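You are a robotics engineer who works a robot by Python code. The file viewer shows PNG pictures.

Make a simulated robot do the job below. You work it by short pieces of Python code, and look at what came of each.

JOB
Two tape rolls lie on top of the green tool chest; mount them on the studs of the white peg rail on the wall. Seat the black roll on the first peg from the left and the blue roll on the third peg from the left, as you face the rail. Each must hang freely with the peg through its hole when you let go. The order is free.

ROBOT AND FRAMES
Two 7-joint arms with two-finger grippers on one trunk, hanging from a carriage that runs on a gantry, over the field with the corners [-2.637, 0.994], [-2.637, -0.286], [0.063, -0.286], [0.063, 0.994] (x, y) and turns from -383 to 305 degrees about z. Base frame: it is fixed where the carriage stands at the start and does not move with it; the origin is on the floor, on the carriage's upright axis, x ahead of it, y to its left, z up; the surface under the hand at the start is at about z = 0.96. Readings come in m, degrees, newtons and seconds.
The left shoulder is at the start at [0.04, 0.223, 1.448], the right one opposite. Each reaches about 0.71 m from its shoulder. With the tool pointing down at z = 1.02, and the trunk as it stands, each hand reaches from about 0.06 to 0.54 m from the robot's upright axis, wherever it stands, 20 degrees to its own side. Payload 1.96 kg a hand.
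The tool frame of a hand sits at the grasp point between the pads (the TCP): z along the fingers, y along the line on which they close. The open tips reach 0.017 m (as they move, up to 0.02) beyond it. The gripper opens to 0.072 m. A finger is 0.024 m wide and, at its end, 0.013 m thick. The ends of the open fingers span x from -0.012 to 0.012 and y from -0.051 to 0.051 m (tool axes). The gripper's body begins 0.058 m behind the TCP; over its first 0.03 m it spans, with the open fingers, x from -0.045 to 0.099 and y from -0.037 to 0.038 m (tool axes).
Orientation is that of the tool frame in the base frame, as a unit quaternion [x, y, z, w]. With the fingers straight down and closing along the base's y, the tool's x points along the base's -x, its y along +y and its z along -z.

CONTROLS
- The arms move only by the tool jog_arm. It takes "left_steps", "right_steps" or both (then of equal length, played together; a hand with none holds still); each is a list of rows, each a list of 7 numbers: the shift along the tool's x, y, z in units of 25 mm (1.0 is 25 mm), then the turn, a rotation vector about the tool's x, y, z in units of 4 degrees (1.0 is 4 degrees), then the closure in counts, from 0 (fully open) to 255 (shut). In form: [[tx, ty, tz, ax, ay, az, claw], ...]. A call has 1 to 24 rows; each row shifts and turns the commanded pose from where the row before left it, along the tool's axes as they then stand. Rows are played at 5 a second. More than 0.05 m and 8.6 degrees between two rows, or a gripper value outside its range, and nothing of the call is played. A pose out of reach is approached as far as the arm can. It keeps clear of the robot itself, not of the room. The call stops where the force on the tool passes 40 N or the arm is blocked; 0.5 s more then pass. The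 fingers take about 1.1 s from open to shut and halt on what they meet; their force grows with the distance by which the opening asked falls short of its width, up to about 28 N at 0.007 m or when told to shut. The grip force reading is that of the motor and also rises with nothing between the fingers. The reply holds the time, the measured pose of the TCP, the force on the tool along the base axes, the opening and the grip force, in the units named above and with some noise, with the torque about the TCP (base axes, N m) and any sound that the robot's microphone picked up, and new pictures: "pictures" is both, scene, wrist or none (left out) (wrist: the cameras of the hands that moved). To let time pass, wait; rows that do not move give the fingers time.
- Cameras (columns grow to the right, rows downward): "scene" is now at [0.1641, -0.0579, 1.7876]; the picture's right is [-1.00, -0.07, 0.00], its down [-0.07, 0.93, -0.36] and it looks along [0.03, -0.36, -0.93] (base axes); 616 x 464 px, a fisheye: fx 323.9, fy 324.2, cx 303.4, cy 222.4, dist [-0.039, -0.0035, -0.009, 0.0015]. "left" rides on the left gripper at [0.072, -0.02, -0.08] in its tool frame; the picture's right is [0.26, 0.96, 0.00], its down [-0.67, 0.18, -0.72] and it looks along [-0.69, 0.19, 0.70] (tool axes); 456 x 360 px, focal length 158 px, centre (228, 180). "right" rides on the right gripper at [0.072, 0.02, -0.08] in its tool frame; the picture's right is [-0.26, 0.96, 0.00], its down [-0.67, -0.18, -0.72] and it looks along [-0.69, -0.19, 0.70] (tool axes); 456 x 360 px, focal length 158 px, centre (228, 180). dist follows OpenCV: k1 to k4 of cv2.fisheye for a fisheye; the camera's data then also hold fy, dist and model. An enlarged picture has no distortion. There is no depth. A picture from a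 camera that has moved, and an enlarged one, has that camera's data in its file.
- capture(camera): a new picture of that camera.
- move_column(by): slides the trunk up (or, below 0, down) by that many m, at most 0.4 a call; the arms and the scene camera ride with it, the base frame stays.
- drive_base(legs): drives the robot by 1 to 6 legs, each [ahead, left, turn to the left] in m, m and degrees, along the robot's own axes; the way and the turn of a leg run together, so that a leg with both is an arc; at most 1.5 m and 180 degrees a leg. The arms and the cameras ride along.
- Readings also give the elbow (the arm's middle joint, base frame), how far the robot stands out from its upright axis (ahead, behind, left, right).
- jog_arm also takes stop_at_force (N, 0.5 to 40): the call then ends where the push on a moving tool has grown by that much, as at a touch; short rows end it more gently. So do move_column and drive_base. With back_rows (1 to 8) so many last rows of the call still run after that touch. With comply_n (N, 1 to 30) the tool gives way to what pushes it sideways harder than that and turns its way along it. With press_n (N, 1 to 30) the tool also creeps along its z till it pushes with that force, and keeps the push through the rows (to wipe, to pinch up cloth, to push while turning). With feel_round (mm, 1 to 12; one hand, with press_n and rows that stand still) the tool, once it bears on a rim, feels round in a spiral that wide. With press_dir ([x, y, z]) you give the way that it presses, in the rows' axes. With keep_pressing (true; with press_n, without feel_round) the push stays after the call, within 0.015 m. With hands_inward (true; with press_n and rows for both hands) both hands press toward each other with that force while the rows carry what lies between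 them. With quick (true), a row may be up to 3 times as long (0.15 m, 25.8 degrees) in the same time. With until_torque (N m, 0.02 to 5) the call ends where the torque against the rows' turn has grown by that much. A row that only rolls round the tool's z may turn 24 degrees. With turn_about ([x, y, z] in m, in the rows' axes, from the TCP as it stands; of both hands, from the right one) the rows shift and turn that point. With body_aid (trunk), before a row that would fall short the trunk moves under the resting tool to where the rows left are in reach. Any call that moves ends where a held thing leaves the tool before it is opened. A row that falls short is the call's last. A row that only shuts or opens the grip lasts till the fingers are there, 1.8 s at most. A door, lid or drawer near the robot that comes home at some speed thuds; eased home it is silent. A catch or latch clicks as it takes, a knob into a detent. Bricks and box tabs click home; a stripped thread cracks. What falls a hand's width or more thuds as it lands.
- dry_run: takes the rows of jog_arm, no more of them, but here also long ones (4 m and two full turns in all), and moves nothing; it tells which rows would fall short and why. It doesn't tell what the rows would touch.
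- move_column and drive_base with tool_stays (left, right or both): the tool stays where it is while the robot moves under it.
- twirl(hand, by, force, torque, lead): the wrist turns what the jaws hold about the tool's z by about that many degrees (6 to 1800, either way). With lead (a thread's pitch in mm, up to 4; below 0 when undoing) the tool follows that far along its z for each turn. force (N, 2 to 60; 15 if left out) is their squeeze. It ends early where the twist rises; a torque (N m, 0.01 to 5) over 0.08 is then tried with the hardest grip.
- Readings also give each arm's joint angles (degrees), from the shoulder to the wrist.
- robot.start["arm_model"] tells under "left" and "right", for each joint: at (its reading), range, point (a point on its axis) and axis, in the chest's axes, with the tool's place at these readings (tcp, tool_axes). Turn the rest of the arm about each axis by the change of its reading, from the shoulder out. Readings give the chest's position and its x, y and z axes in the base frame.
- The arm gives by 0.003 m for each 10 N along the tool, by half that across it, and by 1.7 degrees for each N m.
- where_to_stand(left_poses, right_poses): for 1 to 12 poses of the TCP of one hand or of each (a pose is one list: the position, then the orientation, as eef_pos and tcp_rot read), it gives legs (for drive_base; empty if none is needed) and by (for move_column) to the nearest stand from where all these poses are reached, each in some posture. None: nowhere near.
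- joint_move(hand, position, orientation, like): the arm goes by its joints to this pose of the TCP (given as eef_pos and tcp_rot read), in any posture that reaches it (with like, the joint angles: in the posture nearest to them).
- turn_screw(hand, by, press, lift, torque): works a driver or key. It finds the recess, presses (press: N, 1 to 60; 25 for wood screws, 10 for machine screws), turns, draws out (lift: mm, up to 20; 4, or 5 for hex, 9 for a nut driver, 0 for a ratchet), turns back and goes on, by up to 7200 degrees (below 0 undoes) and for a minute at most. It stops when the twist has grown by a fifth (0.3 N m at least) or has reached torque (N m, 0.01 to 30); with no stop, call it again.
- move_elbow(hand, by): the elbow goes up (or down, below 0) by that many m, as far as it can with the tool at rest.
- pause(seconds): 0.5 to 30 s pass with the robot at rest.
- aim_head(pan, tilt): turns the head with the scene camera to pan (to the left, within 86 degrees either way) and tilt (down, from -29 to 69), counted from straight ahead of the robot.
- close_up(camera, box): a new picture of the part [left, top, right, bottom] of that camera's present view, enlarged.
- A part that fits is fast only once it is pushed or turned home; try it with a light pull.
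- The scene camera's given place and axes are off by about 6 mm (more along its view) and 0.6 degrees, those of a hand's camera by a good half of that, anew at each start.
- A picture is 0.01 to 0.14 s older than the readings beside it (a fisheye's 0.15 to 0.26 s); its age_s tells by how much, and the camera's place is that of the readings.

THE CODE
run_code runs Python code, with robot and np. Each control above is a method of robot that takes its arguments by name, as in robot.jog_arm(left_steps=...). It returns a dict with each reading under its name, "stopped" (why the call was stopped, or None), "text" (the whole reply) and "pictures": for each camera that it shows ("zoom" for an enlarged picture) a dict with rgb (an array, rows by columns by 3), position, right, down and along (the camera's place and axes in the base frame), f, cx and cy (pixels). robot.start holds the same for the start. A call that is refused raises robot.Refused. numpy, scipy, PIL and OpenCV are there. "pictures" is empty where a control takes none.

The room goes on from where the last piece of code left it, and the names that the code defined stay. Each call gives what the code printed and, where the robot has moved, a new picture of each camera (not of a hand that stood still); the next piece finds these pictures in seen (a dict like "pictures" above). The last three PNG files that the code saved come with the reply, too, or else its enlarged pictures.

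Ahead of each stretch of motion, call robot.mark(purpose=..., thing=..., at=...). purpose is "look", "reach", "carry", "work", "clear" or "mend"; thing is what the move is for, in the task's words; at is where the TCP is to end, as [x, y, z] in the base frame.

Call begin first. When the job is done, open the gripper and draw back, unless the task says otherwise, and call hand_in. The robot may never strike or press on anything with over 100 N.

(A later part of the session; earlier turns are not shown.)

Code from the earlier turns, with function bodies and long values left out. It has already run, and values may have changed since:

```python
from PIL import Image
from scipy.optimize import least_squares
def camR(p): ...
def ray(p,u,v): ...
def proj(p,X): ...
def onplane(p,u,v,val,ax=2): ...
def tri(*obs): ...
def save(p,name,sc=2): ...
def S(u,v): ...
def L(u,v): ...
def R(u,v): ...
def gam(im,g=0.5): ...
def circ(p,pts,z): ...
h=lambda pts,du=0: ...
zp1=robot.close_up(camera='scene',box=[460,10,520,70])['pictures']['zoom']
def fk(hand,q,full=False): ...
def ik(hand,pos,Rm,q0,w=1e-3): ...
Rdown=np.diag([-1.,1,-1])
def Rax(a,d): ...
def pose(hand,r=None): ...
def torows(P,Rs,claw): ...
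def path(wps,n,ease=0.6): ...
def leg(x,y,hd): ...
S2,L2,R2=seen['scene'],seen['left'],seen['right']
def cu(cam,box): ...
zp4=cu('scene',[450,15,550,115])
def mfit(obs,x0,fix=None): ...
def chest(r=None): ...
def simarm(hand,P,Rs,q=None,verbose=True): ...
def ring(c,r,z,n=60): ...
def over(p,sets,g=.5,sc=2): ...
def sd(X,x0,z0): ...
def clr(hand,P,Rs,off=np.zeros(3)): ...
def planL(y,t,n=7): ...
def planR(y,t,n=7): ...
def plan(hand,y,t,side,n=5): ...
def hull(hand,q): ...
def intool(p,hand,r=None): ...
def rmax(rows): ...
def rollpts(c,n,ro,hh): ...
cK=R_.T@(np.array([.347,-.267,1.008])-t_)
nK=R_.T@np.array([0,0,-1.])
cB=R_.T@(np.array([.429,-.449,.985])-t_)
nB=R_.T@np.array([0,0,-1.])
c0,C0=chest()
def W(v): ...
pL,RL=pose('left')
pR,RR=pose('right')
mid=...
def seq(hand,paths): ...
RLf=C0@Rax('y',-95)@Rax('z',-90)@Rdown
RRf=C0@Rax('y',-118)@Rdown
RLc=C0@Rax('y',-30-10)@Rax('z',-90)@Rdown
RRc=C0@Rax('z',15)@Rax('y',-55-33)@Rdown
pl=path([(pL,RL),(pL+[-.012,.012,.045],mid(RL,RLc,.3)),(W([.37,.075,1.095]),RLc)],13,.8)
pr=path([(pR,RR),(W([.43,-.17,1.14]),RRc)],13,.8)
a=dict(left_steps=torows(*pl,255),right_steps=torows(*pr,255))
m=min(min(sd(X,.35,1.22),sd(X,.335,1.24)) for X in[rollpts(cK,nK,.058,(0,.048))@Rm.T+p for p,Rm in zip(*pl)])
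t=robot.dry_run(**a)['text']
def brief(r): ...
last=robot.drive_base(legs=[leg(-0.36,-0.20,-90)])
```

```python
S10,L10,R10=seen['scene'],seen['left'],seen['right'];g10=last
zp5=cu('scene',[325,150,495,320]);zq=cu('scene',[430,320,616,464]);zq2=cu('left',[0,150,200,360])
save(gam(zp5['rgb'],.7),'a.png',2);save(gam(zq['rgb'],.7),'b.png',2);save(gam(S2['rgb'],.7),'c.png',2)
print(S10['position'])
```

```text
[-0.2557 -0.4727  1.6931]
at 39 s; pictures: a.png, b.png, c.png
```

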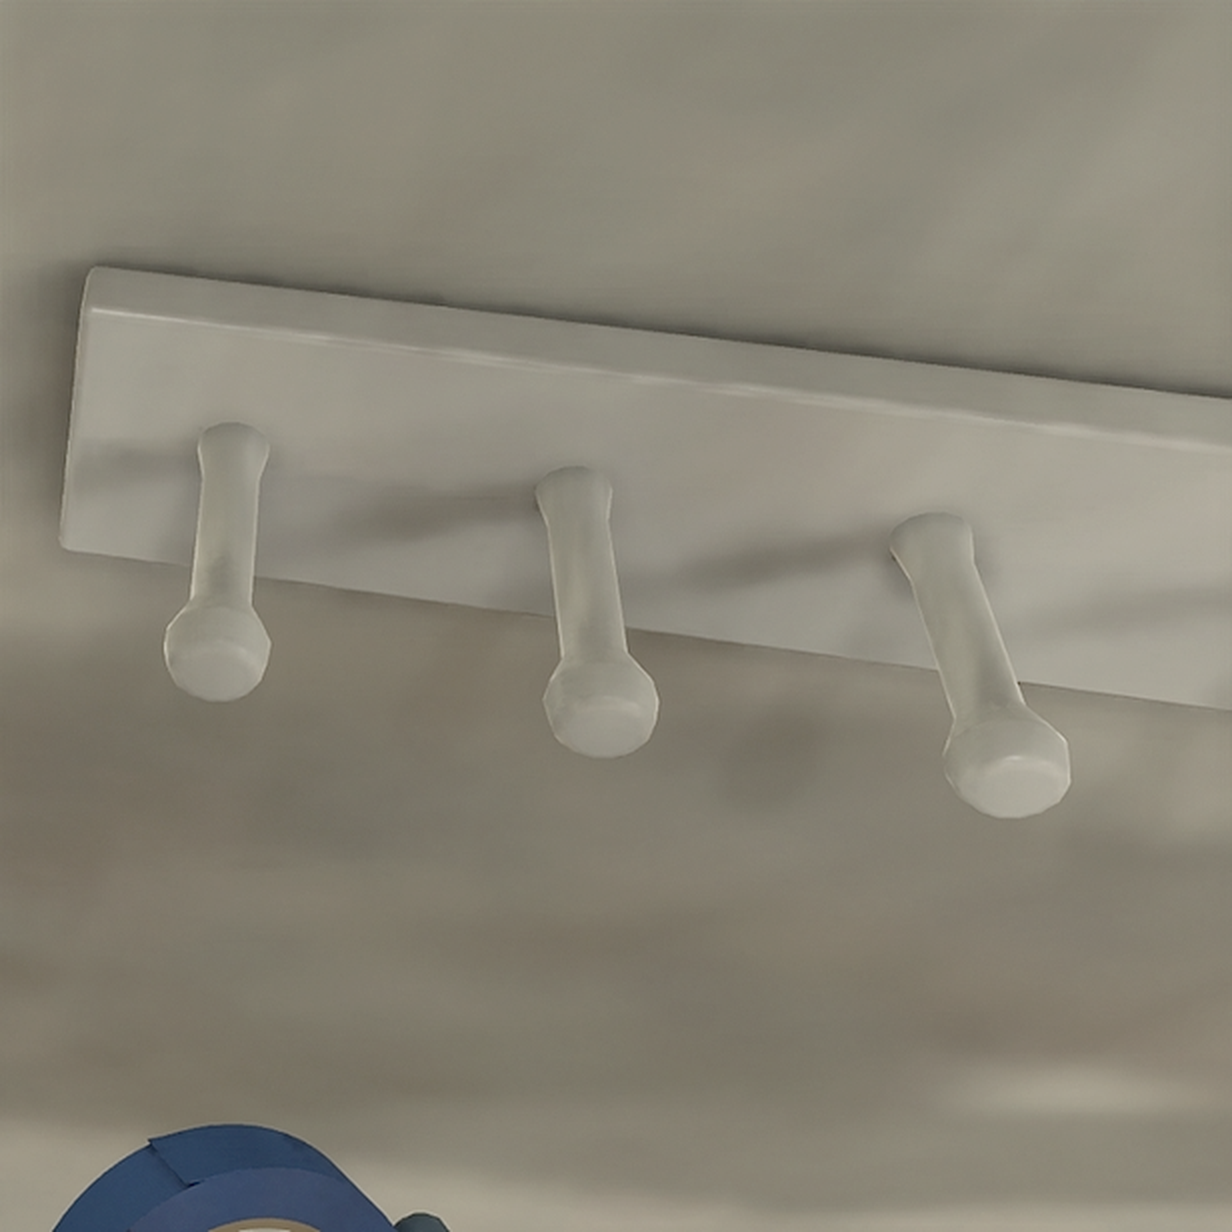

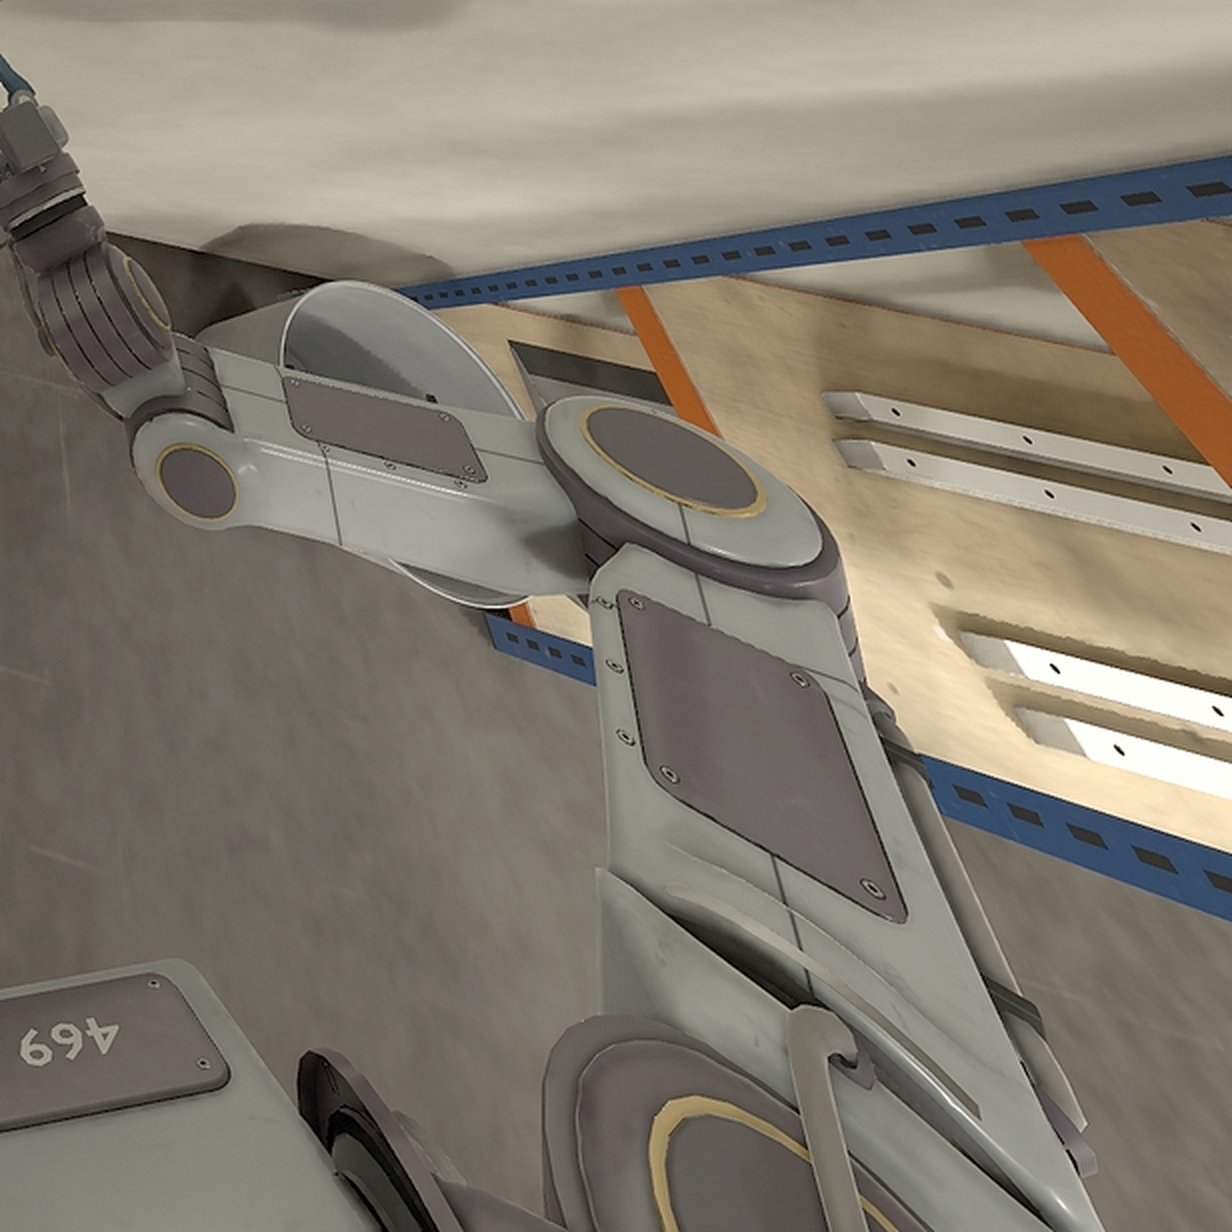

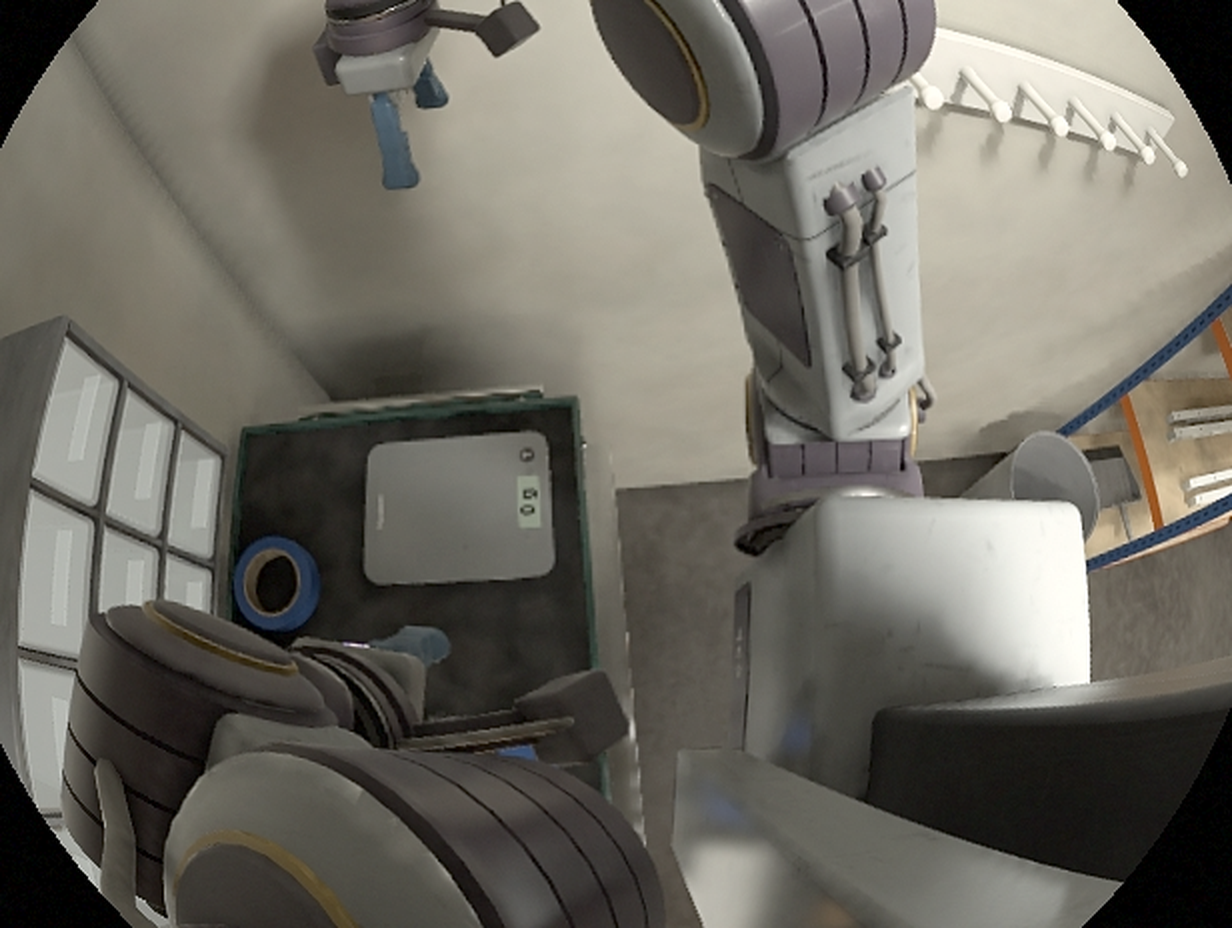

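```python
print('rack foot',onplane(zq,493/2,648/2,0))
tips=[((225,419),(709-616,364),(216/2,668/2)),((396,425),(843-616,356),(602/2,724/2)),((570,430),(977-616,348),(1012/2,783/2))]
for a,b,c in tips: print('tip',tri((zp1,*a),(zp4,*b),(zp5,*c)))
print('base',tri((zp1,181,343),(zp5,233/2,447/2)),tri((zp1,343,348),(zp4,790-616,295),(zp5,574/2,492/2)),tri((zp1,506,353),(zp4,912-616,287),(zp5,931/2,539/2)),sep='\n')
print('corner',tri((zp1,143,254),(zp5,92/2,311/2)),tri((zp1,45,433),(zp5,62/2,547/2)))
zr5=cu('right',[205,180,305,259]);zl5=cu('left',[340,268,456,360])
print(proj(R10,np.array([[-.275,-.755,1.36],[-.36,-.755,1.36],[-.445,-.755,1.36]])))
save(np.hstack([gam(zr5['rgb'],.7)[:355],gam(zl5['rgb'],.7)[:355]]),'a.png',2)
zt=cu('scene',[0,280,240,464]);save(gam(zt['rgb'],.6),'b.png',2)
```

```text
rack foot [-1.4105 -0.3985  0.    ]
tip (array([-0.2758, -0.7458,  1.3604]), [0.0044, 0.0023, 0.0066])
tip (array([-0.3583, -0.7456,  1.3617]), [0.0043, 0.0024, 0.0065])
tip (array([-0.4402, -0.7445,  1.3641]), [0.0042, 0.0025, 0.0063])
base
(array([-0.2765, -0.8234,  1.3497]), [0.004, 0.004])
(array([-0.3602, -0.8247,  1.3498]), [0.0041, 0.0007, 0.0044])
(array([-0.4435, -0.8253,  1.3507]), [0.004, 0.0013, 0.0049])
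corner (array([-0.2365, -0.8317,  1.3829]), [0.0051, 0.0051]) (array([-0.2358, -0.8269,  1.2988]), [0.0046, 0.0046])
[[278.3591 219.4784]
 [243.603  245.4395]
 [204.2199 274.8566]]
at 39 s; pictures: a.png, b.png
```

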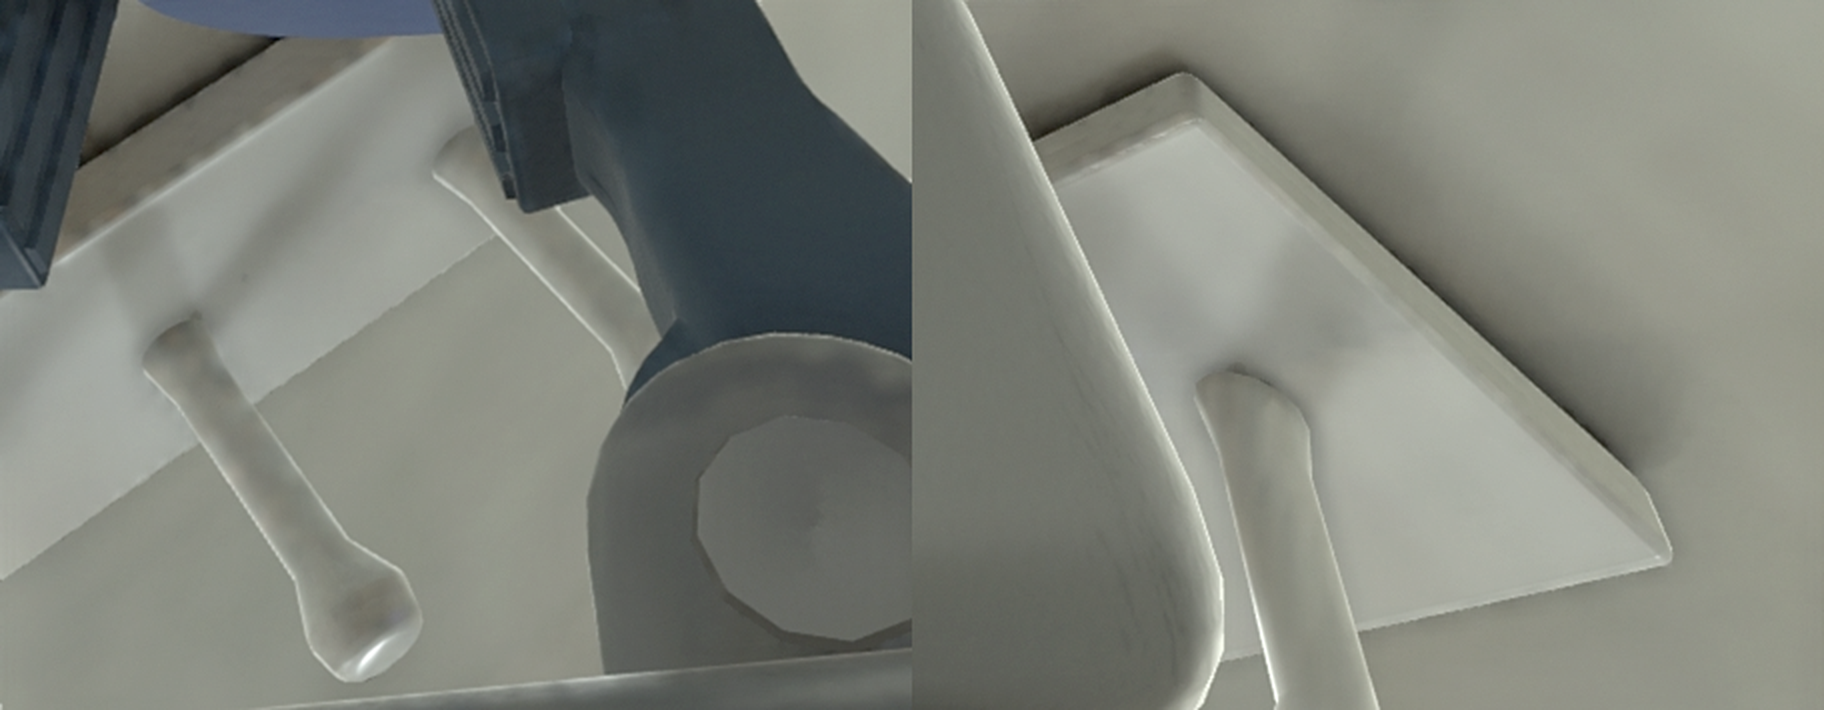

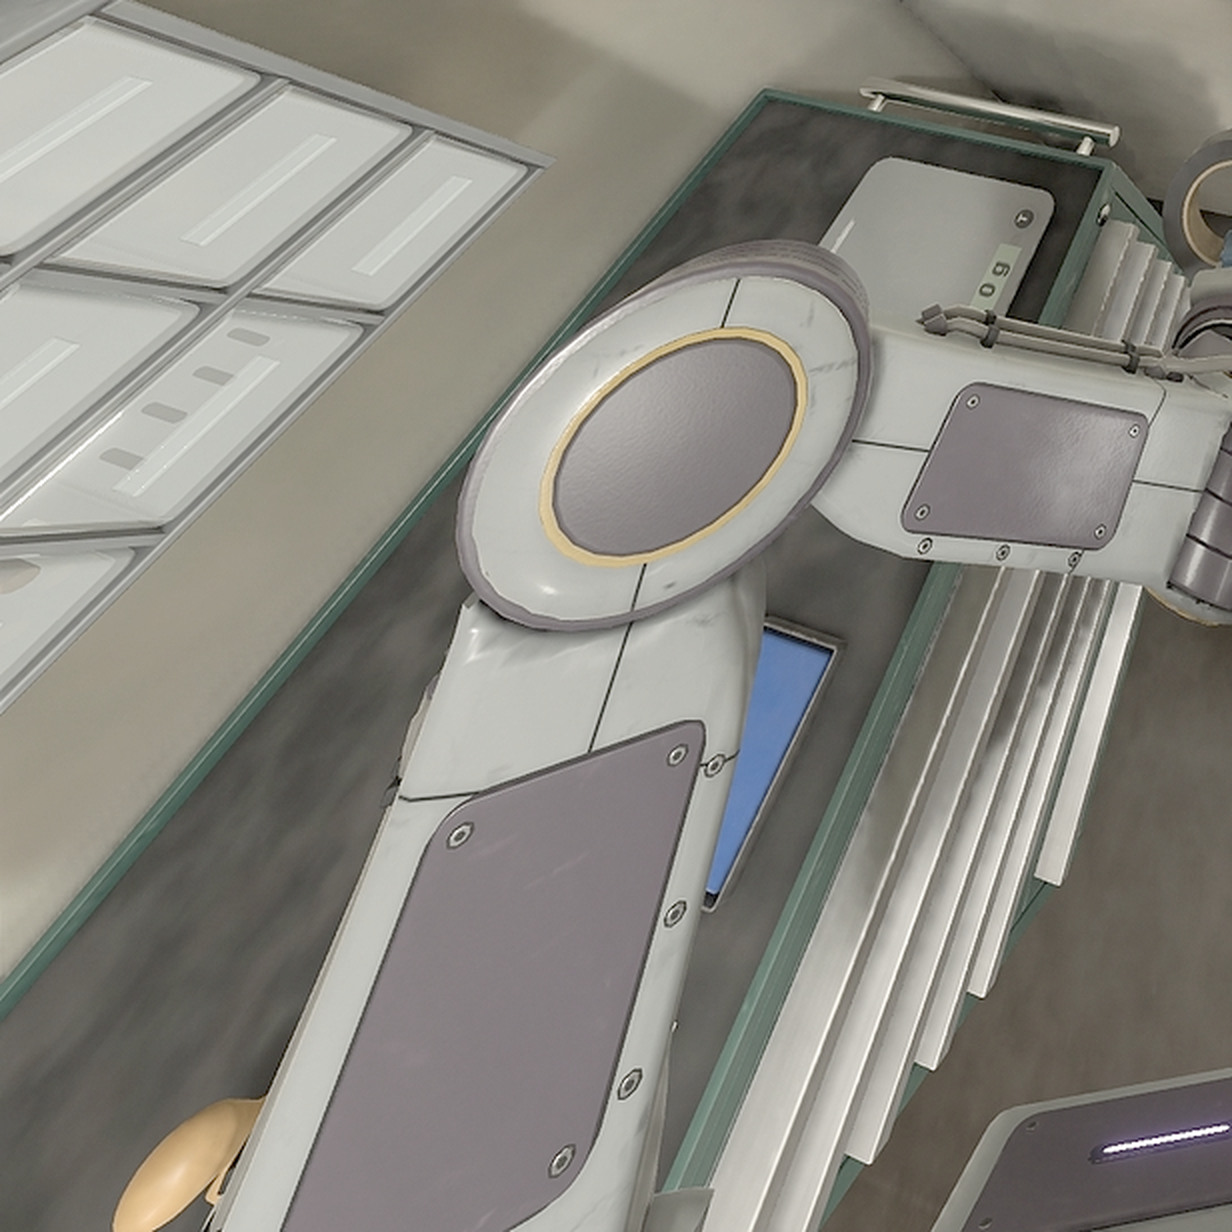

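```python
print('tip2',tri((zp5,602/2,724/2),(zr5,381/2,653/2),(zp1,396,425)))
print('base2',tri((zp5,574/2,492/2),(zr5,173/2,343/2),(zp1,343,348)))
print('base1',tri((zp5,233/2,447/2),(zr5,462/2,150/2),(zl5,(1252-912)/2,405/2),(zp1,181,343)))
print('corner',tri((zp5,92/2,311/2),(zl5,(1665-912)/2,560/2),(zp1,143,254)),tri((zp5,62/2,547/2),(zl5,(1200-912)/2,120/2),(zp1,45,433)))
print('diam knob',105/2/zp5['f']*((np.array([-.276,-.752,1.358])-zp5['position'])@zp5['along']),'shaft',60/2/zp5['f']*((np.array([-.276,-.785,1.354])-zp5['position'])@zp5['along']))
zb6=cu('right',[205,20,456,218]);zk6=cu('left',[205,75,410,237])
tR,RR=pose('right');tL,RL=pose('left')
Image.fromarray(np.hstack([over(zb6,[rollpts(cB,nB,.056,(0,.025))@RR.T+tR,rollpts(cB,nB,.038,(0,))@RR.T+tR])[:715],over(zk6,[rollpts(cK,nK,.058,(0,.048))@RL.T+tL,rollpts(cK,nK,.038,(0,))@RL.T+tL])[:715]])).save('a.png')
zs6=cu('scene',[315,300,415,400])
Image.fromarray(over(zs6,[rollpts(cB,nB,.056,(0,.025))@RR.T+tR,rollpts(cB,nB,.038,(0,))@RR.T+tR])).save('b.png')
```

```text
tip2 (array([-0.3597, -0.7439,  1.3624]), [0.0048, 0.0019, 0.006])
base2 (array([-0.3606, -0.8247,  1.3498]), [0.0043, 0.0002, 0.0043])
base1 (array([-0.2758, -0.8243,  1.3492]), [0.0047, 0.0005, 0.0021, 0.0035])
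corner (array([-0.2354, -0.8258,  1.3871]), [0.0052, 0.0012, 0.0057]) (array([-0.2347, -0.8245,  1.3011]), [0.0051, 0.001, 0.0043])
diam knob 0.023761900015807774 shaft 0.01435631583939298
at 39 s; pictures: a.png, b.png
```

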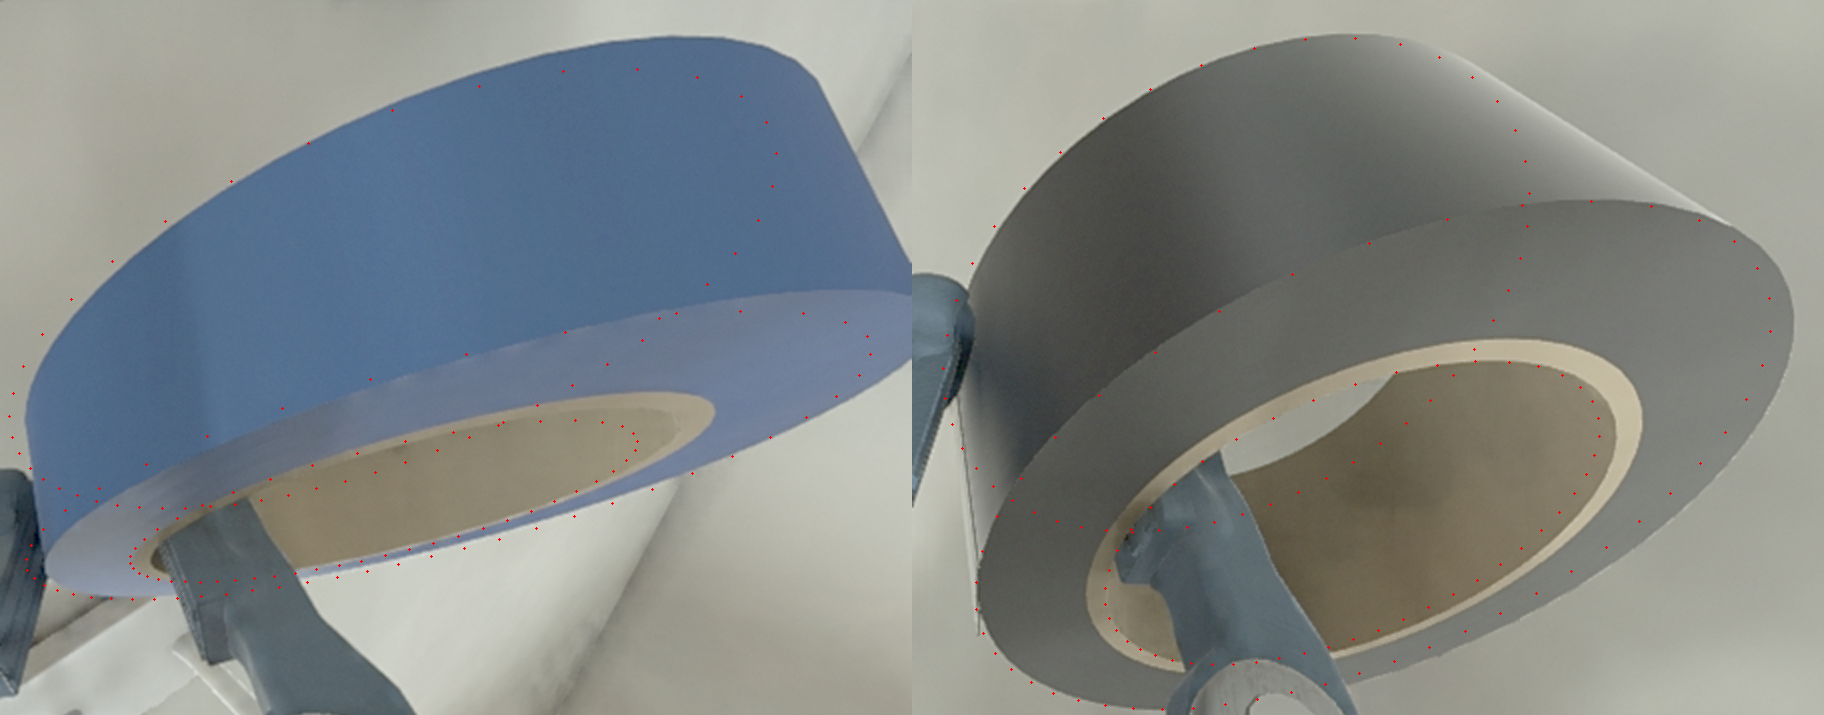

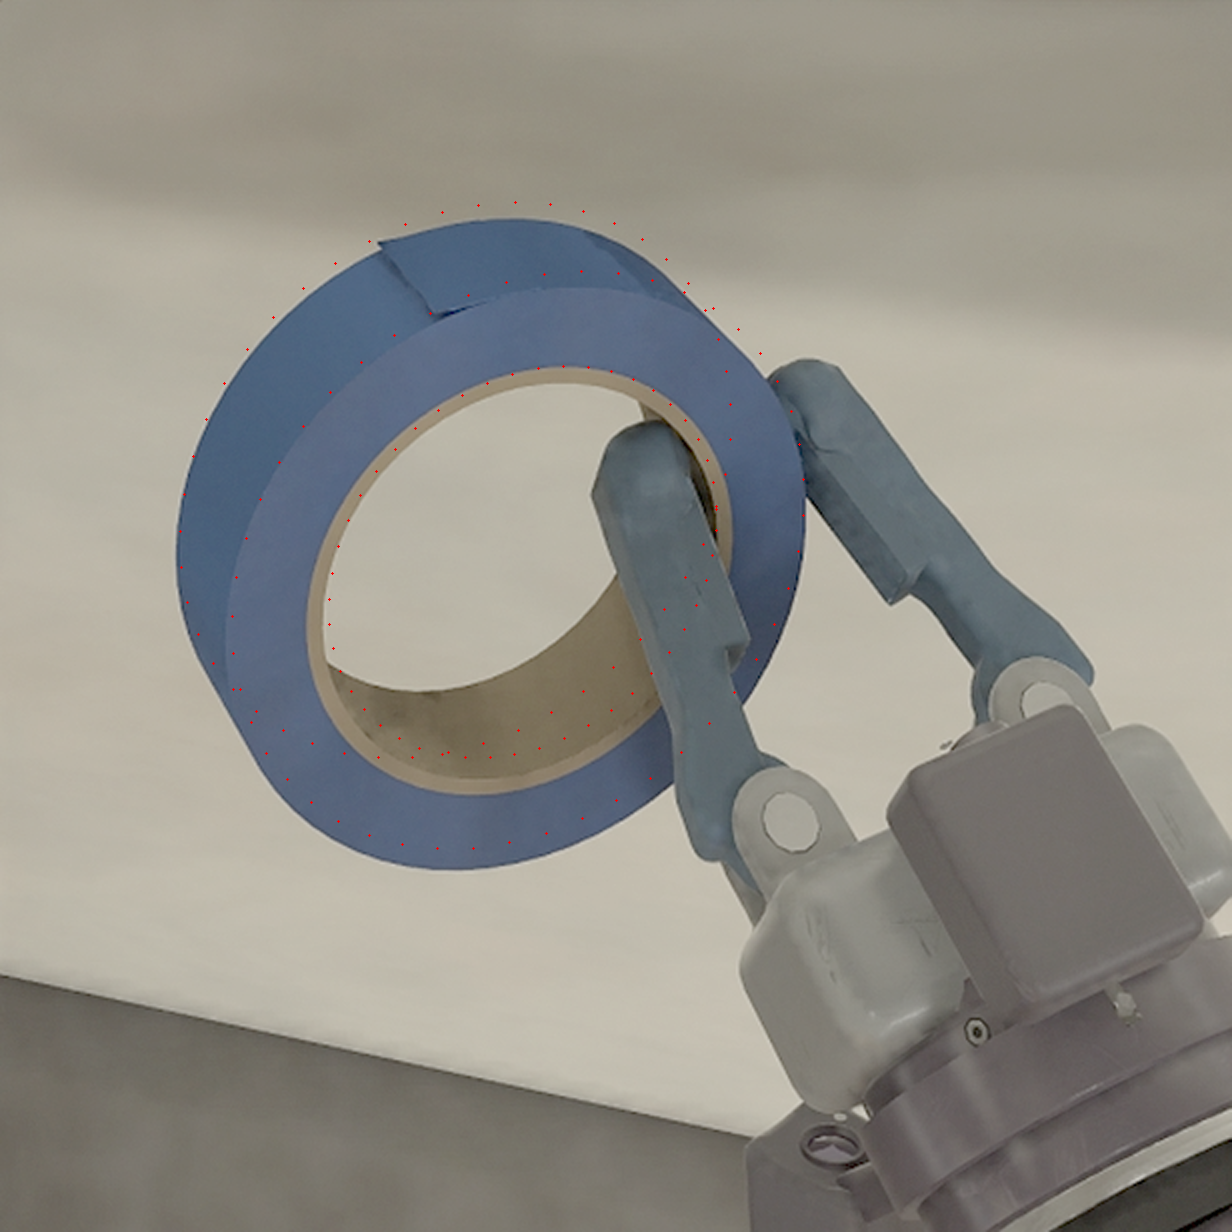

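```python
def fitroll(p,sets,c0,n0):
    u=np.cross(n0,[.3,.5,.8]);u/=np.linalg.norm(u);v=np.cross(n0,u)
    def un(a):
        n=n0+a[3]*u+a[4]*v;return c0+a[:3],n/np.linalg.norm(n)
    def f(a):
        c,n=un(a);e1=np.cross(n,v);e1/=np.linalg.norm(e1);e2=np.cross(n,e1);th=np.linspace(0,2*np.pi,720);res=[]
        for r,hh,pts in sets:
            U=proj(p,c+n*hh+r*(np.outer(np.cos(th),e1)+np.outer(np.sin(th),e2)))
            for q in pts:
                i=min(np.argmin(np.linalg.norm(U-q,axis=1)),718);t=U[i+1]-U[i];t/=np.linalg.norm(t);d=q-U[i];res.append(t[0]*d[1]-t[1]*d[0])
        return np.r_[res,a[3:]*10]
    r=least_squares(f,np.zeros(5),x_scale=[.001]*3+[.02]*2);return *un(r.x),np.sqrt((r.fun**2).mean())
print(cB,nB)
cB2,nB2,e=fitroll(intool(zb6,'right'),[(.0565,.025,h([(680,36),(560,51),(400,106),(250,176),(120,268),(27,400),(790,57)])),(.0565,0,h([(840,289),(700,305),(550,341),(400,387),(200,461),(46,565),(110,595),(340,570),(600,503),(800,425)])),(.038,0,h([(620,408),(676,428),(500,425),(350,466),(200,518),(150,558),(400,549),(560,497)]))],cB,nB);print(cB2,nB2,e)
print(cK,nK)
cK2,nK2,e=fitroll(intool(zk6,'left'),[(.058,.048,h([(1350,34),(1250,52),(1150,94),(1050,172),(980,270)],912)),(.058,0,h([(1590,199),(1730,225),(1794,320),(1750,440),(1600,565),(1400,660),(1100,702),(980,590),(1080,420),(1300,272)],912)),(.038,0,h([(1500,360),(1616,430),(1560,530),(1400,628),(1160,658),(1110,590),(1230,445),(1380,378)],912))],cK,nK);print(cK2,nK2,e)
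B1=np.array([-.276,-.8245,1.3495]);B3=np.array([-.444,-.8245,1.350]);ax=np.array([0,np.cos(np.radians(8)),np.sin(np.radians(8))]);up=np.array([0,-ax[2],ax[1]])
def frame(n,g):
    g=g-n*(g@n);g=g/np.linalg.norm(g);return np.c_[n,g,np.cross(n,g)]
def hang(c,n,B,sfront,drop,phi,tilt=7):
    nw=-np.array([0,np.cos(np.radians(tilt)),np.sin(np.radians(tilt))])
    gw=np.array([-np.sin(np.radians(phi)),0,-np.cos(np.radians(phi))])   # centre -> grip; phi>0: to the robot's right
    Rm=frame(nw,gw)@frame(n,np.array([0,0,.012])-c).T
    return B+ax*sfront-up*drop-Rm@c,Rm
HK=lambda s,d,phi=0:hang(cK2,nK2,B1,s,d,phi)
HB=lambda s,d,phi=60:hang(cB2,nB2,B3,s,d,phi)
for phi in(0,-15,-30):
    pl=path([pose('left'),HK(.155,.012,phi)],14,.7);pl2=path([HK(.155,.012,phi),HK(.057,.012,phi),HK(.057,.031,phi)],6)
    print(phi,seq('left',[pl,pl2]),robot.dry_run(left_steps=torows(*pl,255)+torows(*pl2,255))['text'])
pr=path([pose('right'),HB(.135,.012)],14,.7);pr2=path([HB(.135,.012),HB(.045,.012),HB(.045,.031)],6)
print(seq('right',[pr,pr2]),robot.dry_run(right_steps=torows(*pr,255)+torows(*pr2,255))['text'])
print(HK(.155,.012),HB(.135,.012))
```

```text
[-0.0036  0.0452 -0.0016] [0.5445 0.0063 0.8387]
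[-0.0028  0.0491 -0.0021] [ 0.5619 -0.0197  0.827 ] 0.9290383042251092
[-0.0002  0.0538 -0.0115] [ 0.0029 -0.1691  0.9856]
[ 0.0006  0.0549 -0.0121] [ 0.0105 -0.149   0.9888] 1.0560589831614557
0 [(array([132., -21.,  61., 103.,  77.,  56., -56.]), array([0.22, 0.1 , 0.15])), (array([121., -22.,  47.,  80.,  39.,  54., -89.]), array([0.25, 0.11, 0.11]))] every row is in reach
-15 [(array([136., -18.,  58., 108.,  69.,  58., -74.]), array([0.22, 0.12, 0.16])), (array([ 126.,  -22.,   41.,   84.,   34.,   53., -101.]), array([0.24, 0.11, 0.12]))] every row is in reach
-30 [(array([140., -14.,  54., 112.,  58.,  57., -95.]), array([0.21, 0.14, 0.18])), (array([ 130.,  -22.,   36.,   87.,   27.,   50., -115.]), array([0.23, 0.11, 0.13]))] every row is in reach
[(array([  18.,   28.,  136.,  137.,  -83.,   13., -171.]), array([ 0.13, -0.33, -0.22])), (array([  27.,   25.,  139.,  114.,  -79.,   21., -160.]), array([ 0.17, -0.32, -0.21]))] right hand would fall short: row 9, 10, 11, 12, 13 (row 9: joint 5, 7 at its end (1 is at the shoulder); short by 0.011 m and 3.0 degrees; another posture of the arm reaches the last pose; with body_aid the robot looks for a place from which the rows are in reach)
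(array([-0.2758, -0.6829,  1.3047]), array([[ 0.9998, -0.0159, -0.013 ],
       [-0.0126,  0.0274, -0.9995],
       [ 0.0162,  0.9995,  0.0272]])) (array([-0.4828, -0.6897,  1.3266]), array([[ 0.4989,  0.8055, -0.3198],
       [-0.4773, -0.0526, -0.8772],
       [-0.7234,  0.5903,  0.3582]]))
at 39 s; pictures: scene
```

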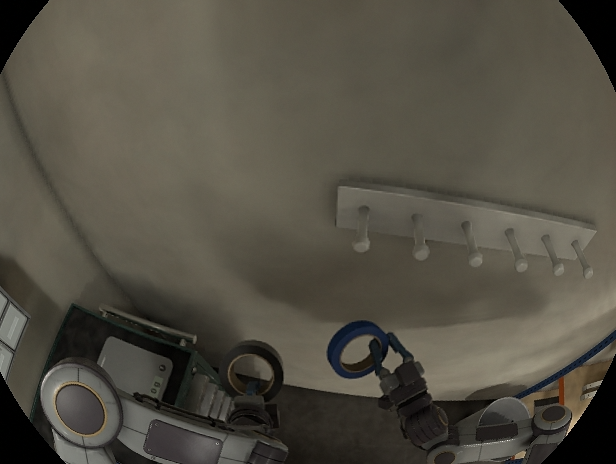

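```python
PEG=np.vstack([B1+[-.084*i,0,0]+np.outer(np.linspace(0,.074,12),ax) for i in range(6)])
from scipy.spatial.distance import cdist
for phi in(90,80,72):
    pr=path([pose('right'),HB(.13,.012,phi)],14,.7);pr2=path([HB(.13,.012,phi),HB(.045,.012,phi),HB(.045,.031,phi)],6)
    print(phi,seq('right',[pr,pr2]),robot.dry_run(right_steps=torows(*pr,255)+torows(*pr2,255))['text'])
    print(min(cdist(rollpts(cB2,nB2,.057,(0,.025))@Rm.T+p,PEG).min() for p,Rm in zip(*pr))-.012)
pl=path([pose('left'),HK(.155,.012,0)],14,.7)
print(min(cdist(rollpts(cK2,nK2,.058,(0,.048))@Rm.T+p,PEG).min() for p,Rm in zip(*pl))-.012)
print(min(cdist(rollpts(cK2,nK2,.058,(0,.024,.048))@Rm.T+p,rollpts(cB2,nB2,.057,(0,.025))@R2_.T+p2).min() for p,Rm,p2,R2_ in zip(*pl,*pr)))
```

```text
90 [(array([  28.,   62.,  122.,  142.,  -83.,   26., -171.]), array([ 0.12, -0.44, -0.12])), (array([  36.,   54.,  120.,  119.,  -76.,   29., -159.]), array([ 0.15, -0.42, -0.13]))] right hand would fall short: row 9, 10, 11, 13 (row 9: joint 5, 7 at its end (1 is at the shoulder); short by 0.011 m and 2.0 degrees; another posture of the arm reaches the last pose; with body_aid the robot looks for a place from which the rows are in reach)
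0.014349945624888928
80 [(array([  22.,   51.,  129.,  140.,  -83.,   22., -171.]), array([ 0.12, -0.41, -0.16])), (array([  32.,   45.,  127.,  117.,  -79.,   27., -160.]), array([ 0.16, -0.39, -0.16]))] right hand would fall short: row 9, 10, 11, 12, 14 (row 9: joint 5, 7 at its end (1 is at the shoulder); short by 0.011 m and 2.0 degrees; another posture of the arm reaches the last pose; with body_aid the robot looks for a place from which the rows are in reach)
0.014178251072001772
72 [(array([  20.,   42.,  133.,  138.,  -83.,   19., -171.]), array([ 0.13, -0.38, -0.19])), (array([  29.,   37.,  132.,  116.,  -79.,   25., -160.]), array([ 0.16, -0.36, -0.18]))] right hand would fall short: row 9, 10, 11, 12, 13 (row 9: joint 5, 7 at its end (1 is at the shoulder); short by 0.011 m and 3.0 degrees; another posture of the arm reaches the last pose; with body_aid the robot looks for a place from which the rows are in reach)
0.013902015836521706
0.019685088833904952
0.05296834011859144
at 39 s; pictures: scene
```

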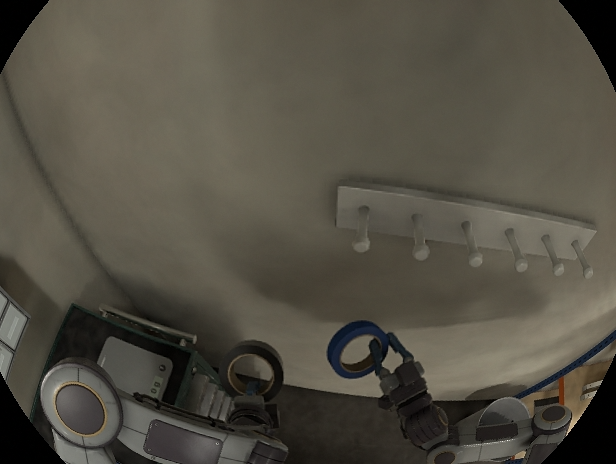

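```python
def HBy(s,d,phi,yw,tilt):
    p,Rm=hang(cB2,nB2,B3,s,d,phi,tilt);c=p+Rm@cB2;Rm=Rax('z',yw)@Rm;return c-Rm@cB2,Rm
for phi,yw,tl in((70,12,7),(70,12,15),(70,18,15),(70,0,22)):
    A=HBy(.135,.012,phi,yw,tl);p0,R0_=pose('right')
    pr=path([(p0,R0_),((p0+A[0])/2+[0,.012,0],mid(R0_,A[1],.45)),A],14,.7);pr2=path([A,HB(.045,.012,phi),HB(.045,.031,phi)],6)
    print(phi,yw,tl,seq('right',[pr,pr2]),robot.dry_run(right_steps=torows(*pr,255)+torows(*pr2,255))['text'])
    print(min(cdist(rollpts(cB2,nB2,.057,(0,.025))@Rm.T+p,PEG).min() for p,Rm in zip(*pr))-.012)
```

```text
70 12 7 [(array([  22.,   47.,  130.,  143.,  -83.,   27., -167.]), array([ 0.13, -0.4 , -0.17])), (array([  30.,   37.,  131.,  116.,  -81.,   25., -159.]), array([ 0.17, -0.36, -0.18]))] right hand would fall short: row 10 (row 10: joint 4, 5 at its end (1 is at the shoulder); short by 0.01 m and 2.0 degrees; another posture of the arm reaches the last pose; with body_aid the robot looks for a place from which the rows are in reach)
0.019291531411565862
70 12 15 [(array([  24.,   46.,  132.,  143.,  -83.,   36., -171.]), array([ 0.14, -0.4 , -0.17])), (array([  31.,   37.,  131.,  116.,  -81.,   25., -159.]), array([ 0.17, -0.36, -0.18]))] right hand would fall short: row 8, 9, 10, 11 (row 8: joint 4, 5 at its end (1 is at the shoulder); short by 0.019 m and 3.0 degrees; another posture of the arm reaches the last pose; with body_aid the robot looks for a place from which the rows are in reach)
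0.014304311084937151
70 18 15 [(array([  34.,   62.,  118.,  143.,  -83.,   39., -153.]), array([ 0.13, -0.44, -0.11])), (array([  32.,   38.,  128.,  115.,  -83.,   26., -159.]), array([ 0.17, -0.37, -0.18]))] right hand would fall short: row 8, 9, 10, 11 (row 8: joint 4, 5 at its end (1 is at the shoulder); short by 0.006 m and 1.0 degrees; another posture of the arm reaches the last pose; with body_aid the robot looks for a place from which the rows are in reach)
0.011239377566338953
70 0 22 [(array([  21.,   48.,  136.,  143.,  -83.,   37., -171.]), array([ 0.13, -0.4 , -0.17])), (array([  31.,   37.,  131.,  116.,  -82.,   25., -159.]), array([ 0.17, -0.36, -0.18]))] right hand would fall short: row 6, 7, 8, 9, 10, 11, 12, 13 (row 6: joint 4, 5, 7 at its end (1 is at the shoulder); short by 0.005 m and 1.0 degrees; another posture of the arm reaches the last pose; with body_aid the robot looks for a place from which the rows are in reach)
0.013823329836654654
at 39 s; pictures: scene
```

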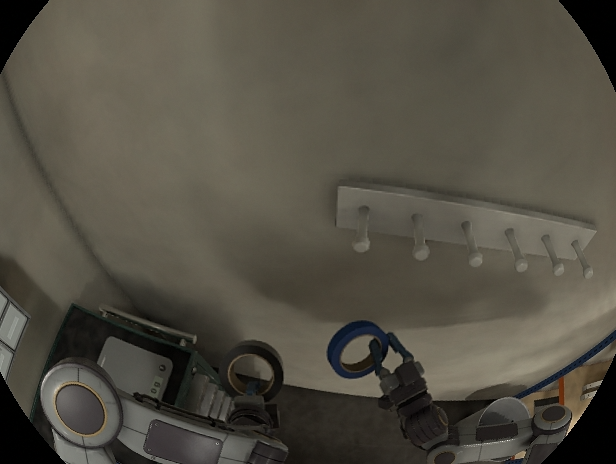

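```python
p0,R0_=pose('right');res={}
for phi,yw,tl,s_ in((60,8,3,.125),(60,15,0,.128),(45,10,5,.128),(45,20,0,.13),(30,10,5,.128),(70,12,-3,.128),(70,20,-3,.132),(45,0,3,.125)):
  for dm,fr in(([0,0,0],.6),([.02,0,.01],.75)):
    A=HBy(s_,.012,phi,yw,tl)
    pr=path([(p0,R0_),((p0+A[0])/2+dm,mid(R0_,A[1],fr)),A],14,.7);pr2=path([A,HB(.045,.012,phi),HB(.045,.031,phi)],6)
    q=seq('right',[pr,pr2]);m=min(cdist(rollpts(cB2,nB2,.057,(0,.025))@Rm.T+p,PEG).min() for p,Rm in zip(*pr))-.012
    print(phi,yw,tl,fr,q[0][0],q[1][0],round(m,3),robot.dry_run(right_steps=torows(*pr,255)+torows(*pr2,255))['text'][:125])
```

```text
60 8 3 0.6 [  21.   32.  134.  137.  -83.   19. -168.] [  28.   27.  138.  114.  -81.   22. -159.] 0.007 every row is in reach
60 8 3 0.75 [  21.   32.  135.  137.  -83.   19. -168.] [  28.   26.  138.  114.  -81.   22. -159.] 0.01 every row is in reach
60 15 0 0.6 [  23.   44.  128.  137.  -83.   21. -153.] [  30.   28.  135.  114.  -83.   23. -158.] 0.008 every row is in reach
60 15 0 0.75 [  23.   44.  128.  137.  -83.   21. -153.] [  30.   28.  135.  114.  -83.   23. -158.] 0.01 every row is in reach
45 10 5 0.6 [  20.   16.  140.  139.  -83.   20. -171.] [  27.   12.  145.  112.  -80.   18. -157.] 0.007 every row is in reach
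45 10 5 0.75 [  20.   16.  140.  139.  -83.   20. -171.] [  27.   12.  145.  112.  -80.   18. -157.] 0.007 every row is in reach
45 20 0 0.6 [  22.   35.  132.  139.  -83.   25. -149.] [  28.   14.  143.  111.  -83.   19. -157.] 0.007 every row is in reach
45 20 0 0.75 [  22.   35.  132.  139.  -83.   25. -149.] [  28.   14.  143.  111.  -83.   19. -157.] 0.006 every row is in reach
30 10 5 0.6 [  20.   -0.  144.  137.  -83.   17. -171.] [  29.    5.  146.  109.  -83.   17. -149.] 0.006 right hand would fall short: row 16, 17, 18 (row 16: joint 3, 5 at its end (1 is at the shoulder); short by 0.009 m and 1.0 d
30 10 5 0.75 [  20.   -0.  144.  137.  -83.   17. -171.] [  29.    5.  146.  109.  -83.   17. -149.] 0.007 right hand would fall short: row 16, 17, 18 (row 16: joint 3, 5 at its end (1 is at the shoulder); short by 0.009 m and 1.0 d
70 12 -3 0.6 [  25.   50.  124.  134.  -83.   16. -154.] [  32.   38.  128.  115.  -83.   26. -159.] 0.011 every row is in reach
70 12 -3 0.75 [  25.   50.  124.  134.  -83.   16. -154.] [  32.   38.  128.  115.  -83.   26. -159.] 0.015 every row is in reach
70 20 -3 0.6 [  32.   60.  115.  134.  -83.   18. -140.] [  32.   38.  128.  115.  -83.   26. -159.] 0.011 every row is in reach
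70 20 -3 0.75 [  32.   60.  115.  134.  -83.   18. -140.] [  32.   38.  128.  115.  -83.   26. -159.] 0.012 every row is in reach
45 0 3 0.6 [  20.    9.  141.  131.  -83.    8. -171.] [  27.   12.  145.  112.  -80.   18. -157.] 0.01 right hand would fall short: row 14 (row 14: joint 5, 7 at its end (1 is at the shoulder); short by 0.011 m and 2.0 degrees; 
45 0 3 0.75 [  20.    9.  141.  131.  -83.    8. -171.] [  27.   12.  145.  112.  -80.   18. -157.] 0.012 right hand would fall short: row 14 (row 14: joint 5, 7 at its end (1 is at the shoulder); short by 0.018 m and 2.0 degrees;
at 39 s; pictures: scene
```

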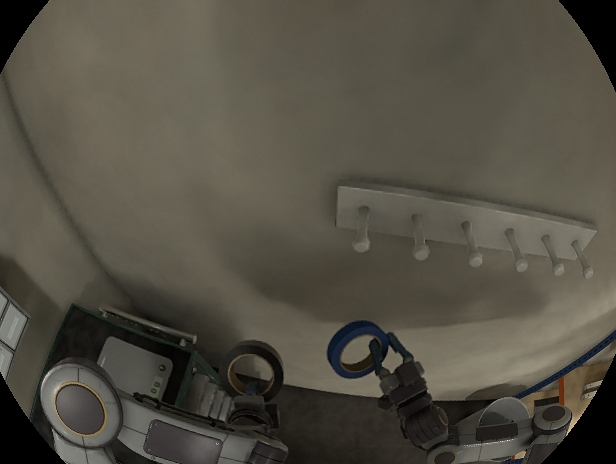

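```python
A=HBy(.129,.012,70,12,-3)
pr=path([(p0,R0_),((p0+A[0])/2+[.015,0,.01],mid(R0_,A[1],.75)),A],17,.8)
pl=path([pose('left'),HK(.15,.012,0)],17,.8)
m=min(cdist(rollpts(cK2,nK2,.058,(0,.024,.048))@Rm.T+p,rollpts(cB2,nB2,.057,(0,.025))@R2_.T+p2).min() for p,Rm,p2,R2_ in zip(*pl,*pr))
m2=min(cdist(rollpts(cB2,nB2,.057,(0,.025))@Rm.T+p,PEG).min() for p,Rm in zip(*pr))-.012
a=dict(left_steps=torows(*pl,255),right_steps=torows(*pr,255))
t=robot.dry_run(**a)['text'];print(t,m,m2,rmax(a['left_steps']),rmax(a['right_steps']))
if t.startswith('every') and m>.025 and m2>.012:
    robot.mark(purpose='carry',thing='black roll and blue roll',at=pl[0][-1].tolist())
    last=robot.jog_arm(**a);brief(last)
```

```text
every row is in reach 0.019475251045506577 0.013021423129867947 (np.float64(0.0226), np.float64(4.45)) (np.float64(0.0233), np.float64(4.95))
at 39 s; pictures: scene
```

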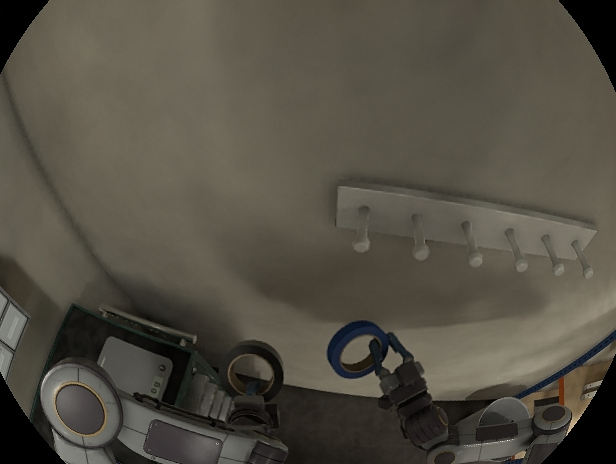

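```python
pL,RL=pose('left');AL=HK(.15,.012,0)
pl=path([(pL,RL),((pL+AL[0])/2+[.03,0.005,0],mid(RL,AL[1],.5)),AL],17,.8)
ms=[cdist(rollpts(cK2,nK2,.058,(0,.024,.048))@Rm.T+p,rollpts(cB2,nB2,.057,(0,.025))@R2_.T+p2).min() for p,Rm,p2,R2_ in zip(*pl,*pr)];m=min(ms)
a=dict(left_steps=torows(*pl,255),right_steps=torows(*pr,255))
t=robot.dry_run(**a)['text'];print(t,np.round(ms,3))
if t.startswith('every') and m>.025:
    robot.mark(purpose='carry',thing='black roll and blue roll',at=pl[0][-1].tolist())
    last=robot.jog_arm(**a);brief(last)
```

```text
every row is in reach [0.079 0.078 0.076 0.073 0.07  0.067 0.062 0.059 0.056 0.054 0.05  0.045 0.044 0.045 0.047 0.048 0.049 0.05 ]
clock: 42.4
left_eef_pos: [-0.2751, -0.6868, 1.3056]
left_tcp_rot: [0.696, -0.007, 0.003, 0.718]
left_ft_force: [0.4, -0.1, -1.8]
left_ft_torque: [-0.01, 0.0, -0.03]
left_gripper_width: 0.0198
left_gripper_force: 28.4
left_joint angles: [132.4, -21.6, 60.6, 102.3, 76.1, 56.1, -57.2]
left_elbow: [-0.1536, -0.42, 1.4737]
right_eef_pos: [-0.4848, -0.7086, 1.333]
right_tcp_rot: [0.422, 0.211, -0.458, 0.753]
right_ft_force: [1.5, 0.0, -1.9]
right_ft_torque: [-0.03, 0.02, -0.01]
right_gripper_width: 0.0176
right_gripper_force: 27.1
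right_joint angles: [21.1, 47.1, 130.3, 134.8, -79.5, 14.9, -155.4]
right_elbow: [-0.6642, -0.4729, 1.1547]
robot x, y, heading: [-0.3185, -0.2376, -73.2]
chest position: [-0.3186, -0.2373, 1.3293]
stops so far: 1
at 42 s; pictures: scene, right, left
```

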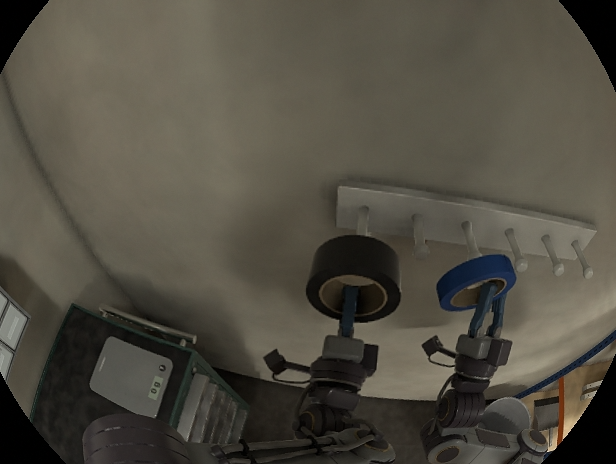

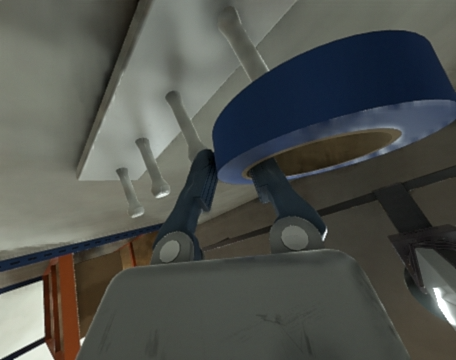

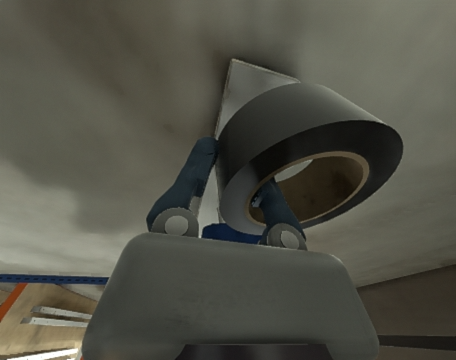

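```python
S11,L11,R11=seen['scene'],seen['left'],seen['right']
zl7=cu('left',[210,40,330,135]);zr7=cu('right',[130,0,320,150]);zs7=cu('scene',[290,150,540,400])
corn=np.array([[-.235,-.8245,1.301],[-.235,-.8245,1.387]])
tR,RR=pose('right');tL,RL=pose('left')
Image.fromarray(np.hstack([over(zl7,[corn,PEG])[:715],over(zr7,[PEG])[:715]])).save('a.png')
Image.fromarray(over(zs7,[PEG,rollpts(cB2,nB2,.038,(0,))@RR.T+tR,rollpts(cK2,nK2,.038,(0,))@RL.T+tL,rollpts(cK2,nK2,.058,(0.048,))@RL.T+tL])).save('b.png')
```

```text
at 42 s; pictures: a.png, b.png
```

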